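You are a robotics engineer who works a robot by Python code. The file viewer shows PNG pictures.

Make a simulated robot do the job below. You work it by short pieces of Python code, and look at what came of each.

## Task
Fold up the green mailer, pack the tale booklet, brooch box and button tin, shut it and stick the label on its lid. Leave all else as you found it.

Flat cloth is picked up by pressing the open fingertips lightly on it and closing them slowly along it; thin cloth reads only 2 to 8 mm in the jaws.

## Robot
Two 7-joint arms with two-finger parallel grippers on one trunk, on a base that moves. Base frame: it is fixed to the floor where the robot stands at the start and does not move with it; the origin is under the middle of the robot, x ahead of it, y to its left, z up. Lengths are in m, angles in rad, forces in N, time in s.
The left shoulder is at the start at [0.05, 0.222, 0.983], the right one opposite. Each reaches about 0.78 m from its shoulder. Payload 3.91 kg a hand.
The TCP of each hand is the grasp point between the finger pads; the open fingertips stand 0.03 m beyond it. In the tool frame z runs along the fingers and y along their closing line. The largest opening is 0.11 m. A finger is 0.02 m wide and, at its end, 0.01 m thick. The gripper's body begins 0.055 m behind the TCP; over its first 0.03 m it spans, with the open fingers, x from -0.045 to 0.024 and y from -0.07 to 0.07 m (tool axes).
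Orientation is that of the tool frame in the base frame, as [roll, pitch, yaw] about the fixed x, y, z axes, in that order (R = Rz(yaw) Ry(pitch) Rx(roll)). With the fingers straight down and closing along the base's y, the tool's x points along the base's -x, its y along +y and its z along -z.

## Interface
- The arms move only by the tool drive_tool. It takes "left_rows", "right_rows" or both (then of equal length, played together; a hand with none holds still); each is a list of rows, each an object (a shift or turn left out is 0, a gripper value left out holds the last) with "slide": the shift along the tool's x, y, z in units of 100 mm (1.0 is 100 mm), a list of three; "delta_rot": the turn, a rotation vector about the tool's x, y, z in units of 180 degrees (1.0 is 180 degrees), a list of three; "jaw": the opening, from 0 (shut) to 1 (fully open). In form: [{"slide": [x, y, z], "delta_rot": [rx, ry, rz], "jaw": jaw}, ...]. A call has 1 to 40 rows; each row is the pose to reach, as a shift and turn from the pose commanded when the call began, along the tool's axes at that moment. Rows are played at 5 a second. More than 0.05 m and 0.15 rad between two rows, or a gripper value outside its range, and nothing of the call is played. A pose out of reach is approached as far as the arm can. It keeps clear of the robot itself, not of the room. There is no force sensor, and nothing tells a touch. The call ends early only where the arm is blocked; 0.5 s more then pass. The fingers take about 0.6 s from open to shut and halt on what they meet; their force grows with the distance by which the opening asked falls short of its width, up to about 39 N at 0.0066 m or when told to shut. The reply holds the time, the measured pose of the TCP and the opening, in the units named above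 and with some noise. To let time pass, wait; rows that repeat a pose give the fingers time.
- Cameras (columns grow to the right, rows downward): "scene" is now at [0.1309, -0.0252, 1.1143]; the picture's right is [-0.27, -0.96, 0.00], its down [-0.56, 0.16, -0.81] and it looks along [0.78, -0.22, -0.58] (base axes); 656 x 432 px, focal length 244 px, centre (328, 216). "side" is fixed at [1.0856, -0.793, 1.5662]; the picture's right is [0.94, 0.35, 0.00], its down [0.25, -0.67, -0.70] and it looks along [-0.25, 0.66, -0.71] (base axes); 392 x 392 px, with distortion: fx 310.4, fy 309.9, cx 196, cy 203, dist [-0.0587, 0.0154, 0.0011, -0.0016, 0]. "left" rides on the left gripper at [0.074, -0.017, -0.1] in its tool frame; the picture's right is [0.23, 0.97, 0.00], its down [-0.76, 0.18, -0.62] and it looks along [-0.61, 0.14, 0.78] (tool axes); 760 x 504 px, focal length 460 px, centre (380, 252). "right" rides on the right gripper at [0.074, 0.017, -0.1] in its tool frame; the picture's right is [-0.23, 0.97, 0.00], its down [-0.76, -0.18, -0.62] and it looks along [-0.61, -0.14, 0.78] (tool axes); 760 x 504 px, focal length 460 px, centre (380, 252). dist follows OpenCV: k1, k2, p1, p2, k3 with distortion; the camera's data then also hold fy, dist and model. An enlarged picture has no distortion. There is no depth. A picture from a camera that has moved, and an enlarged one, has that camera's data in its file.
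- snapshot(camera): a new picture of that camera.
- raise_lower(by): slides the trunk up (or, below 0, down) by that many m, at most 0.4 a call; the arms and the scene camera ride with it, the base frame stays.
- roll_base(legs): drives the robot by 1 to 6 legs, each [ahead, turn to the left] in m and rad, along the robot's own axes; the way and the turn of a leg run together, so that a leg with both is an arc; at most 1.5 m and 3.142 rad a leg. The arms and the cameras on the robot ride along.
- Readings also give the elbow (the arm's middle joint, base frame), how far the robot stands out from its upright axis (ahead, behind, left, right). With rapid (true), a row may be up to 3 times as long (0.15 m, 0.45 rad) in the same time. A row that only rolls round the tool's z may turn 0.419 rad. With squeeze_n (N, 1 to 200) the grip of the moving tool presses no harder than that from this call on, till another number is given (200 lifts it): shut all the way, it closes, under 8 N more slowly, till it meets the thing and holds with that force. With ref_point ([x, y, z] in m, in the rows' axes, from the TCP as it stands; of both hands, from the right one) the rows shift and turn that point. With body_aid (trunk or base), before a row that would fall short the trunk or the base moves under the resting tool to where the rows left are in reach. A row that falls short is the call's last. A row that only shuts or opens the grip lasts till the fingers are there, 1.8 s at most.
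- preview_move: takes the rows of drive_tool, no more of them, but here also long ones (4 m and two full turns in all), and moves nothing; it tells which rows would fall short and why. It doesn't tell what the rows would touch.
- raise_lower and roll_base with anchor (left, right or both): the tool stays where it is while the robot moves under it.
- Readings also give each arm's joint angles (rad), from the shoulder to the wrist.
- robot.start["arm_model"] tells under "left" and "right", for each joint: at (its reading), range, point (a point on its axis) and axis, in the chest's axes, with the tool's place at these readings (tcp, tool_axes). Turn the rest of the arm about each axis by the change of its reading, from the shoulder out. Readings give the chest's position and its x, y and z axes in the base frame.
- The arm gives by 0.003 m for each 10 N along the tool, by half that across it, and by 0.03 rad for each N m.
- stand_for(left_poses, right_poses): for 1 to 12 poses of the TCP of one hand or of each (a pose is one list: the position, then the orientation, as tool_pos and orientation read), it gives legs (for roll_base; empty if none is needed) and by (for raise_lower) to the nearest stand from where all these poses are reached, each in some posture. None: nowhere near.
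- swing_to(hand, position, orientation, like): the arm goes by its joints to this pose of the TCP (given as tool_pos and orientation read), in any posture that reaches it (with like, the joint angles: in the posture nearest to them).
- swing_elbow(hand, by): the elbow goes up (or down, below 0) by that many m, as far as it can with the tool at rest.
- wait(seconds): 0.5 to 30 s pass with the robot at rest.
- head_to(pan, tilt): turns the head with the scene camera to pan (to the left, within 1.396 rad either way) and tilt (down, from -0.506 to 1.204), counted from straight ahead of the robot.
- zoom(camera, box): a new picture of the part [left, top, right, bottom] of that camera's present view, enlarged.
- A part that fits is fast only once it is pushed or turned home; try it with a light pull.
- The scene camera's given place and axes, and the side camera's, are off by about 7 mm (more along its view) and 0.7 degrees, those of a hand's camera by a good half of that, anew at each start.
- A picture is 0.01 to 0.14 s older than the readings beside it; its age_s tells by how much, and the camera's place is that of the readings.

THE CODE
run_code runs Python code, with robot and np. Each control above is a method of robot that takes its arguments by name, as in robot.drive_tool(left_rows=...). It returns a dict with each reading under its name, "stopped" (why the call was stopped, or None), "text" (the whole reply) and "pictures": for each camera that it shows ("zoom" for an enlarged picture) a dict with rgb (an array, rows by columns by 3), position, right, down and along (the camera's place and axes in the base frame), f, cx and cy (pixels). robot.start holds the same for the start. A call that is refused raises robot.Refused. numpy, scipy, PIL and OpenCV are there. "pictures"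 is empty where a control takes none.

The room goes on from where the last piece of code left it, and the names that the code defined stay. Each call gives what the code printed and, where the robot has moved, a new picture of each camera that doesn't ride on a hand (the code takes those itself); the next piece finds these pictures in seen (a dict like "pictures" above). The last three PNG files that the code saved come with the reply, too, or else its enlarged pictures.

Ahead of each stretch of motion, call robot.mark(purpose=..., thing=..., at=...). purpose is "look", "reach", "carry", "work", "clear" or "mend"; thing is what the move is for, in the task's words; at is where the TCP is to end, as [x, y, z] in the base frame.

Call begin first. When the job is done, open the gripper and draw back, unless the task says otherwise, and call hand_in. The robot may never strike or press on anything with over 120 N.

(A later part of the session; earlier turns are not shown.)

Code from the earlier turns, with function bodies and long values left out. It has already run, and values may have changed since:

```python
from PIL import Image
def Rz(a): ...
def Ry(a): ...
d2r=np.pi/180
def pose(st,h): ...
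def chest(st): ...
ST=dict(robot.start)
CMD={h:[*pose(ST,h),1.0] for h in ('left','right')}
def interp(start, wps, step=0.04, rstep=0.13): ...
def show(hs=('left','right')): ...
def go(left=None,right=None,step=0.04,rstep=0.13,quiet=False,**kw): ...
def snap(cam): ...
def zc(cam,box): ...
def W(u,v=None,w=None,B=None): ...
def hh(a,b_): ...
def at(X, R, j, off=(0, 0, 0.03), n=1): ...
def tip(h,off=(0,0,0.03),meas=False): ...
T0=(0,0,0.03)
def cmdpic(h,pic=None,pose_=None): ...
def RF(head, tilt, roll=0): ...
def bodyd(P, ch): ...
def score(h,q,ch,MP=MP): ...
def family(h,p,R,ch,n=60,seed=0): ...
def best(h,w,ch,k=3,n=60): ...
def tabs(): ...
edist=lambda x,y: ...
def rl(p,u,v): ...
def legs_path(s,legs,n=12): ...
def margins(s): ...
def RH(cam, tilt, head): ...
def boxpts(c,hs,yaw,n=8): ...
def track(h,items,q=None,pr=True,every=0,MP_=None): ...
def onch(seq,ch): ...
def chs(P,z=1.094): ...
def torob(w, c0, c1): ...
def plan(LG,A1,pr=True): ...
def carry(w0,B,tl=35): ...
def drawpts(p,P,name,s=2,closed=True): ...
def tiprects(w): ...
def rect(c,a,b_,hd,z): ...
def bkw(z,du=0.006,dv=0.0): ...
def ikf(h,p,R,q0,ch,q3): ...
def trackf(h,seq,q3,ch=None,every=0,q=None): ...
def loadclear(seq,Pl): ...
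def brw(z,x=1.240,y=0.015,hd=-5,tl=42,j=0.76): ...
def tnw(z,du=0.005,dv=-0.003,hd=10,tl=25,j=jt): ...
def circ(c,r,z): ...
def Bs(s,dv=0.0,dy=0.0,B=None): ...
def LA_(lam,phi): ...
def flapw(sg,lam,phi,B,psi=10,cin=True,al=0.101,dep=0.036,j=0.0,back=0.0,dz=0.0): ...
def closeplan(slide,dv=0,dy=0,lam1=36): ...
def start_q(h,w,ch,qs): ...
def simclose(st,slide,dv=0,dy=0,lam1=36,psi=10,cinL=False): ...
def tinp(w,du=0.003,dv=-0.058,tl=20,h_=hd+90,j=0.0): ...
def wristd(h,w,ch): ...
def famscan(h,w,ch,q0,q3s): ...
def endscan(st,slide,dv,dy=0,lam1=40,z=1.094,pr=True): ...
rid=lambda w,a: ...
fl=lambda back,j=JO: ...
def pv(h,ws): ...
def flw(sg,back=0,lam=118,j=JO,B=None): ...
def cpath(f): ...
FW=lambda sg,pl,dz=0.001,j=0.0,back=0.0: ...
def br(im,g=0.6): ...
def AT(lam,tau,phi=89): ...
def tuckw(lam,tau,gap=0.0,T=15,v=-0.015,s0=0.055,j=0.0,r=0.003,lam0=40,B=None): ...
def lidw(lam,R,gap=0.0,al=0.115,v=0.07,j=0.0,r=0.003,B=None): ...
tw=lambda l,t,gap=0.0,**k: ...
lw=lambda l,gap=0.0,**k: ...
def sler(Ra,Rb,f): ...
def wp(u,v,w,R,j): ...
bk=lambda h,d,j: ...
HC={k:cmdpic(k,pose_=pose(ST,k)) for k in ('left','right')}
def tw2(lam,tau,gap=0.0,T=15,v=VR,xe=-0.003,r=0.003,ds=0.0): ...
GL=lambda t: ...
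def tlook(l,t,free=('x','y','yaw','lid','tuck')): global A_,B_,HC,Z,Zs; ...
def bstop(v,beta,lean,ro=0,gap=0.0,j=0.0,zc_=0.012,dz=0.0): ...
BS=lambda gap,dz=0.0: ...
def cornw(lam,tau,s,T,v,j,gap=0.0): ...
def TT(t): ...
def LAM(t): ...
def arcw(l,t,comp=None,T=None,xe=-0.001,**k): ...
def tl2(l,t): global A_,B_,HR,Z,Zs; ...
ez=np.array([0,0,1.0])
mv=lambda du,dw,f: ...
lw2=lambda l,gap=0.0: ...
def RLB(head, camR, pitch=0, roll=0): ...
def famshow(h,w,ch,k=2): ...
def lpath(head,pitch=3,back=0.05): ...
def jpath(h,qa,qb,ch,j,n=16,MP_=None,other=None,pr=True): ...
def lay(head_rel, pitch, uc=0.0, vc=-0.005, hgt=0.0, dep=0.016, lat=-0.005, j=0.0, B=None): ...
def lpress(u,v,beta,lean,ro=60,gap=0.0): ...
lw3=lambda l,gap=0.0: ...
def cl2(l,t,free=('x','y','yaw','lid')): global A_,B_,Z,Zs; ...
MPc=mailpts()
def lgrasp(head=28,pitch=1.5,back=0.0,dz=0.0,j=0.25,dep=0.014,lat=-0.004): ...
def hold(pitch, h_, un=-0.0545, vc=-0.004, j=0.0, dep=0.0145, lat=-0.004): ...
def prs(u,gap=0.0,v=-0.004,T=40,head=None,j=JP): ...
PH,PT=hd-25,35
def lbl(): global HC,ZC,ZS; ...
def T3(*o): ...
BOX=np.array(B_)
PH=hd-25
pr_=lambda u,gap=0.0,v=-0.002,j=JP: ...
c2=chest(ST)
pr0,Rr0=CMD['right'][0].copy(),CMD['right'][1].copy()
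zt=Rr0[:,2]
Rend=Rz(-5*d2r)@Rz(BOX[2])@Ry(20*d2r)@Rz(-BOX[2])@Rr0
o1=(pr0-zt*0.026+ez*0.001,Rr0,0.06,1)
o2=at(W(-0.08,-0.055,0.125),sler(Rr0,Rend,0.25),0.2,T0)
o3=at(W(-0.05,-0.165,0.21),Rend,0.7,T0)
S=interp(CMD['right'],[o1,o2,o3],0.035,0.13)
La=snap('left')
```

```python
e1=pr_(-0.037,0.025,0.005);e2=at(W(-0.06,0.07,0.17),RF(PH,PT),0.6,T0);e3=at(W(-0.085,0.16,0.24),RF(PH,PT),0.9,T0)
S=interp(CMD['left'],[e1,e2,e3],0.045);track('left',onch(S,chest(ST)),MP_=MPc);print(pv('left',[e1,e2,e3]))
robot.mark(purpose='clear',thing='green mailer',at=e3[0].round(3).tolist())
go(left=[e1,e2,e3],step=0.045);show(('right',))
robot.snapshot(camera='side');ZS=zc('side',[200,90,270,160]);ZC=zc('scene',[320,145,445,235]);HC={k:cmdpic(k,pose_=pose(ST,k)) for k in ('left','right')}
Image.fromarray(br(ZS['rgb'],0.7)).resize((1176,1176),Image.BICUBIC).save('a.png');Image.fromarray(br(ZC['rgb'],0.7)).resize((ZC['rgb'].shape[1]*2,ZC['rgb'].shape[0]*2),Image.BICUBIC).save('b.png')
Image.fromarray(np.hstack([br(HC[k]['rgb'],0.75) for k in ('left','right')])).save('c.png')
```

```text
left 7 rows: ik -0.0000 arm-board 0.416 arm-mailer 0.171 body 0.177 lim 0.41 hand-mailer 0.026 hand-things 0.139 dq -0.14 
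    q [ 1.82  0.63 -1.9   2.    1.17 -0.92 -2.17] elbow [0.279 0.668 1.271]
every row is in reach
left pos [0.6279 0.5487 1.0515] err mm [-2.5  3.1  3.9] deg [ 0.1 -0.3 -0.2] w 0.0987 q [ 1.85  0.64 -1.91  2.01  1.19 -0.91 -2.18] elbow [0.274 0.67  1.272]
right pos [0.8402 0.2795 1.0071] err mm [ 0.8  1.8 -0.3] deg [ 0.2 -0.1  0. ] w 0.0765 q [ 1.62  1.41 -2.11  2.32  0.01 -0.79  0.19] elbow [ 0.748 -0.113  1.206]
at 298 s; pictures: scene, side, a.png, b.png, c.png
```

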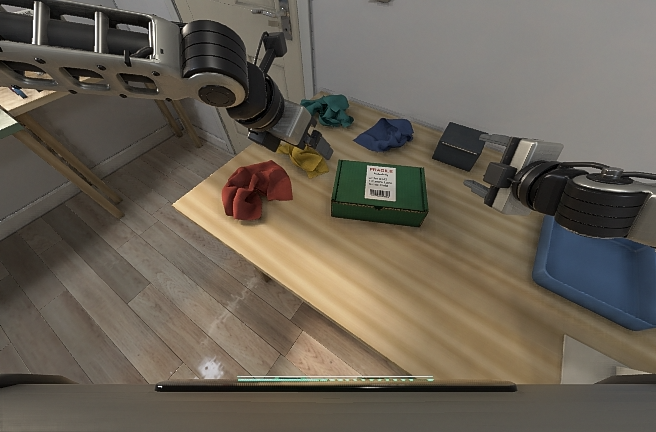

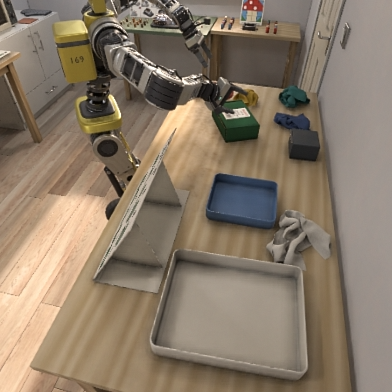

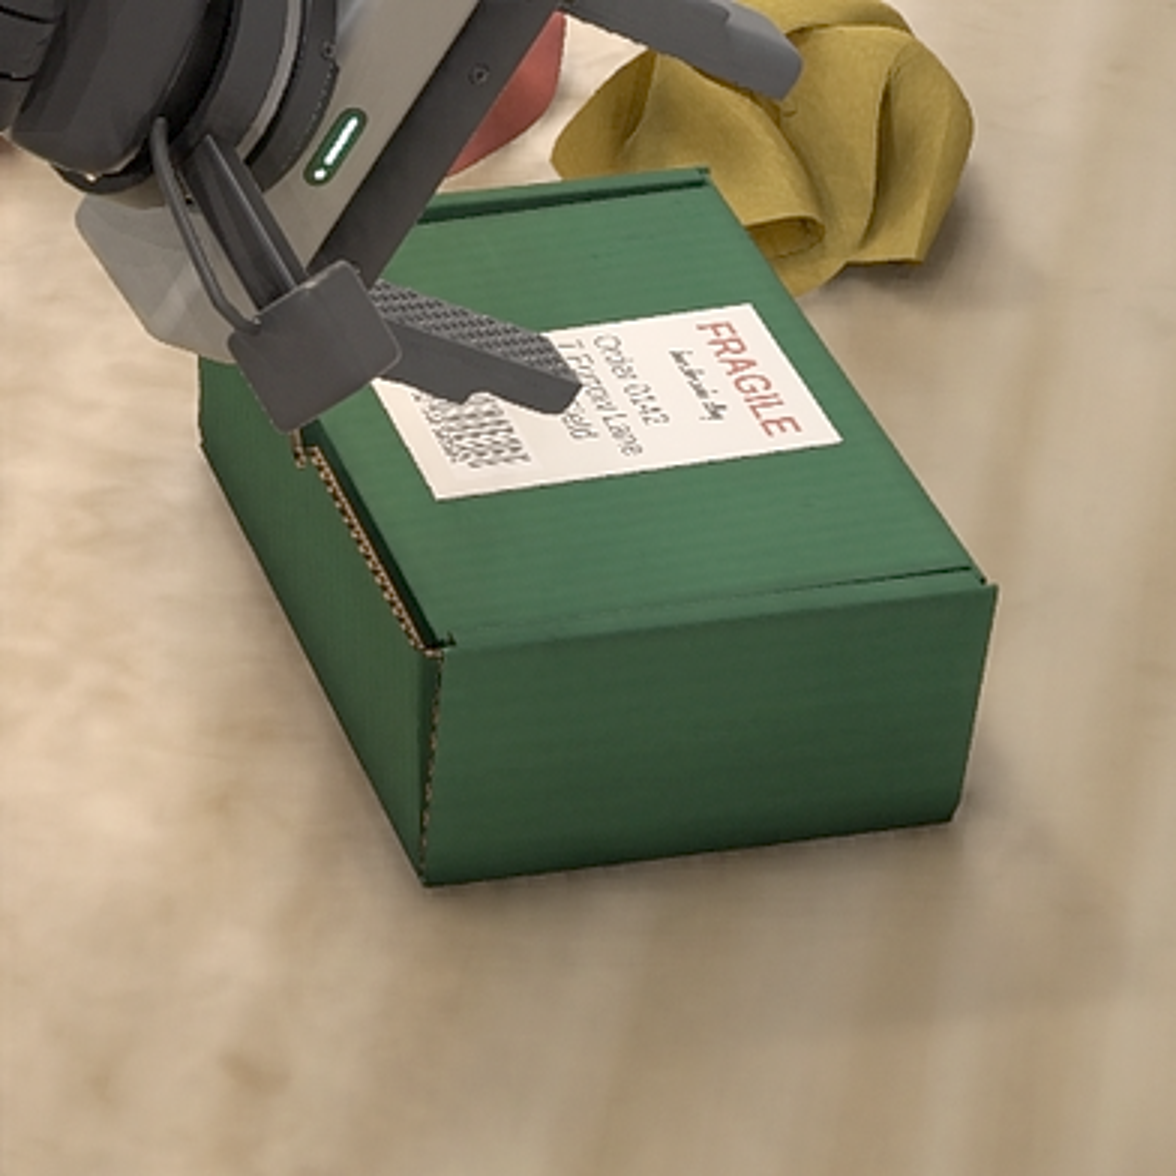

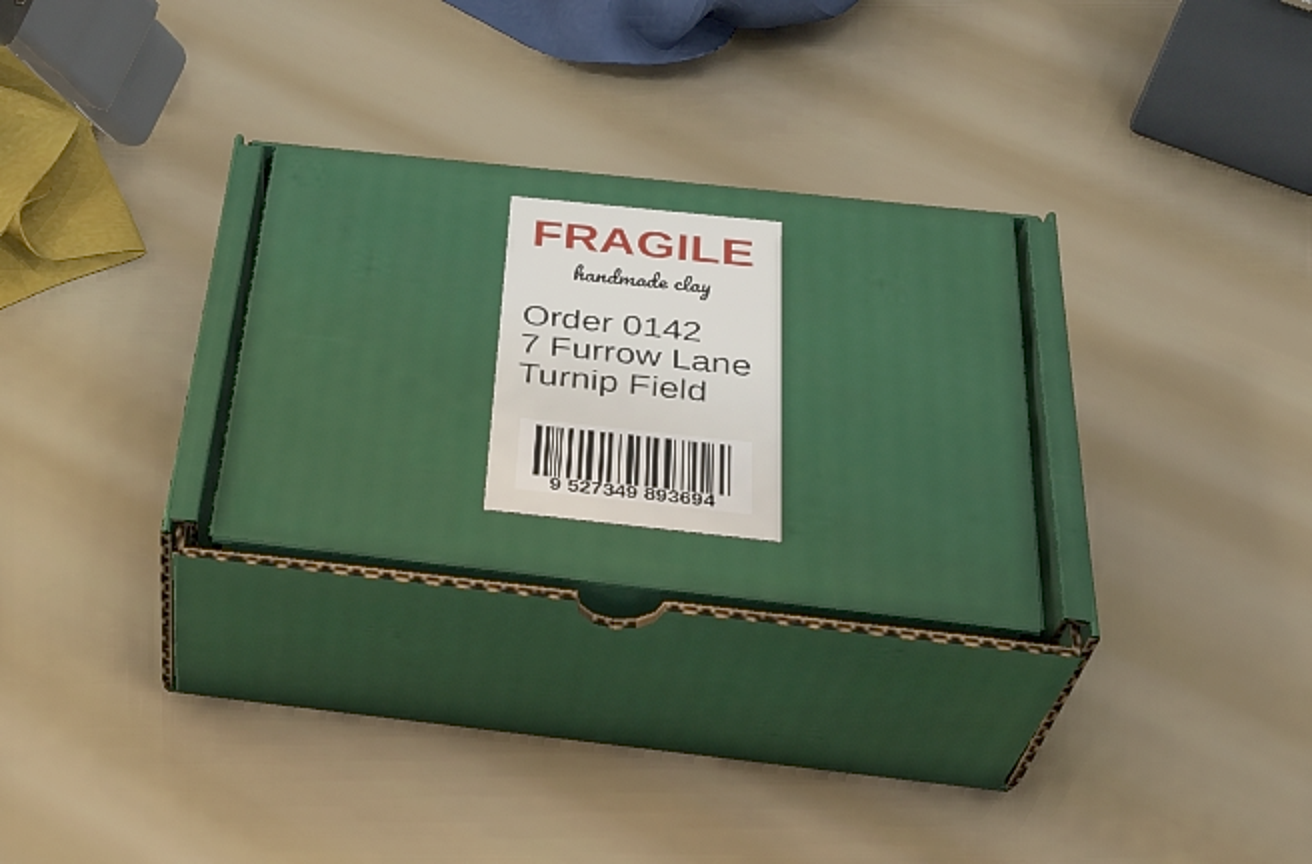

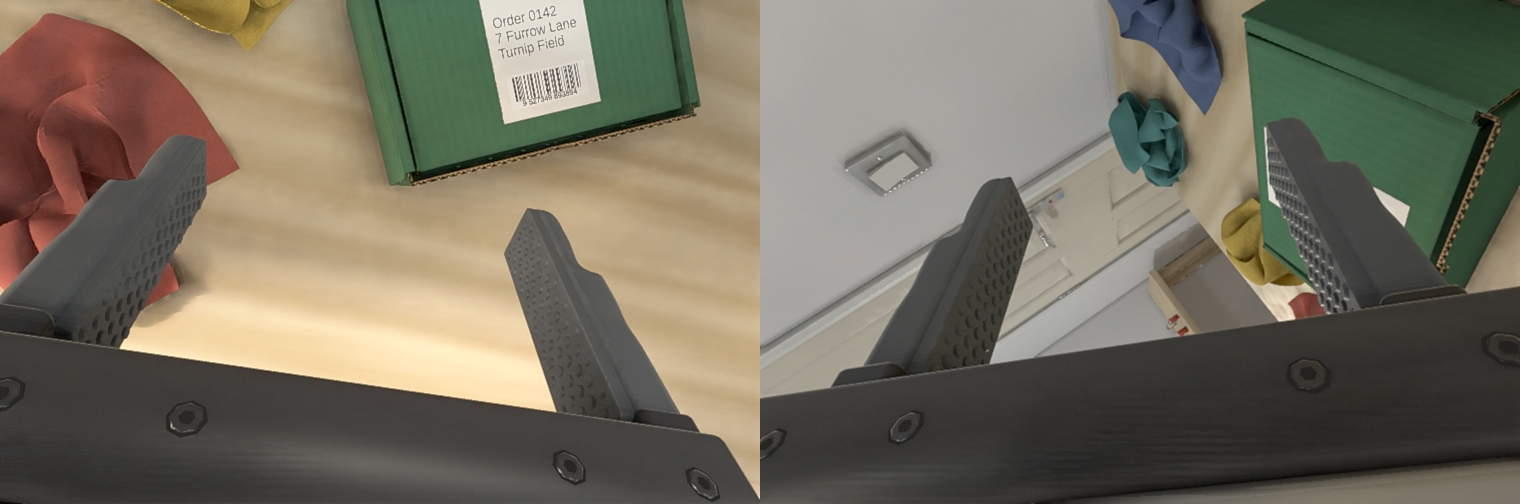

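```python
from PIL import Image
r = robot.wait(seconds=3)
s1 = robot.snapshot(camera="side")
s2 = robot.snapshot(camera="scene")
a = robot.start["pictures"]["side"]["rgb"]; b = s1["pictures"]["side"]["rgb"]
im = np.concatenate([a,b],1)
Image.fromarray(im.astype(np.uint8)).resize((im.shape[1]*2, im.shape[0]*2), Image.LANCZOS).save("final_side.png")
c = s2["pictures"]["scene"]["rgb"]
Image.fromarray(c.astype(np.uint8)).resize((c.shape[1]*2, c.shape[0]*2), Image.LANCZOS).save("final_scene.png")
print(r["text"][:1500])
```

```text
clock: 301.3
left_tool_pos: [0.6284, 0.5487, 1.051]
left_orientation: [-3.14, -0.613, 0.15]
left_grip_width: 0.0987
left_joint angles: [1.845, 0.637, -1.908, 2.012, 1.192, -0.911, -2.178]
left_elbow: [0.2764, 0.6713, 1.2708]
right_tool_pos: [0.8416, 0.2787, 1.0076]
right_orientation: [-2.072, 0.144, -0.804]
right_grip_width: 0.0765
right_joint angles: [1.618, 1.41, -2.108, 2.321, 0.012, -0.796, 0.188]
right_elbow: [0.7507, -0.1146, 1.2044]
trunk travel left (down, up): [-0.454, 0.028]
robot x, y, heading: [0.3181, 0.188, 0.743]
stands out: [0.526, 0.293, 0.45, 0.579]
chest position: [0.3184, 0.1892, 1.2117]
chest axes: [[0.7385, 0.6743, 0.0], [-0.6743, 0.7385, 0.0], [0.0, 0.0, 1.0]]
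head pan, tilt: [0.002, 0.949]
at 301 s; pictures: scene, side, final_side.png, final_scene.png
```

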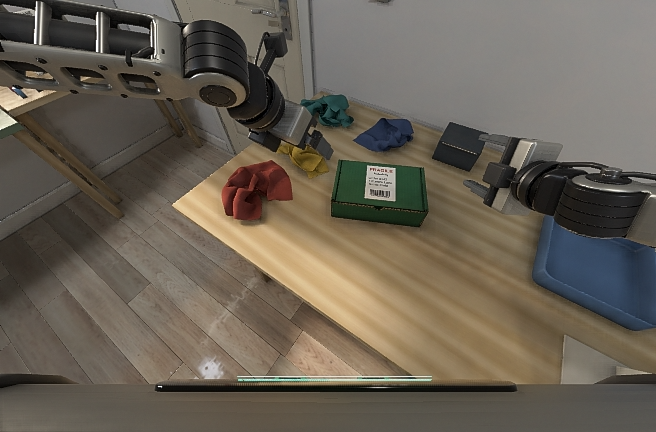

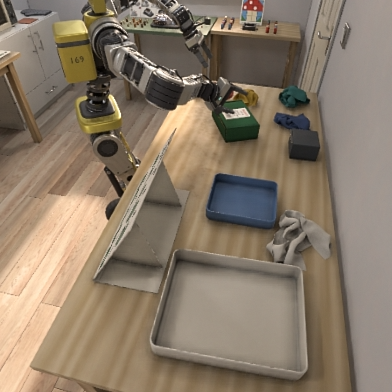

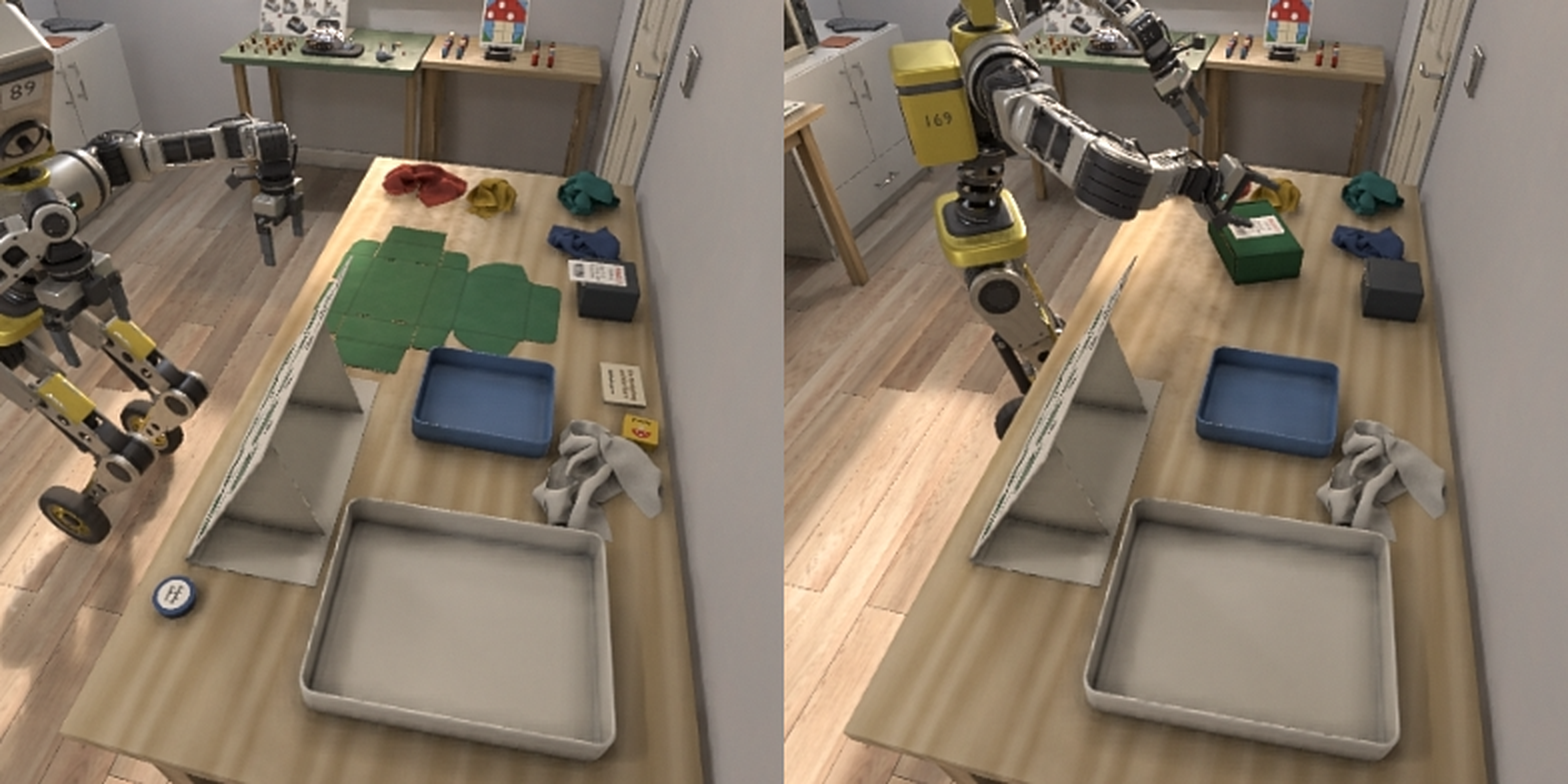

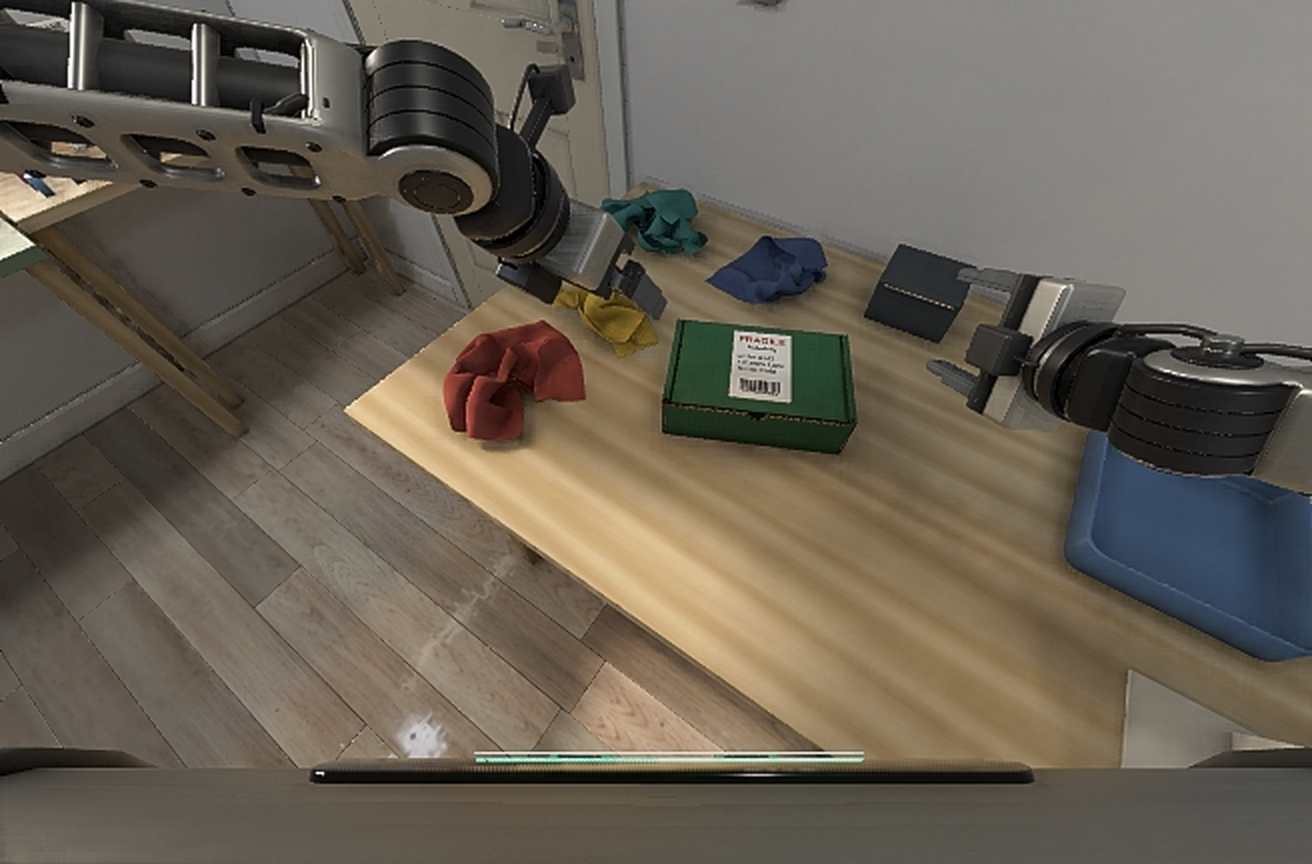

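Request:
hand_in()

```text
Handed in.
```

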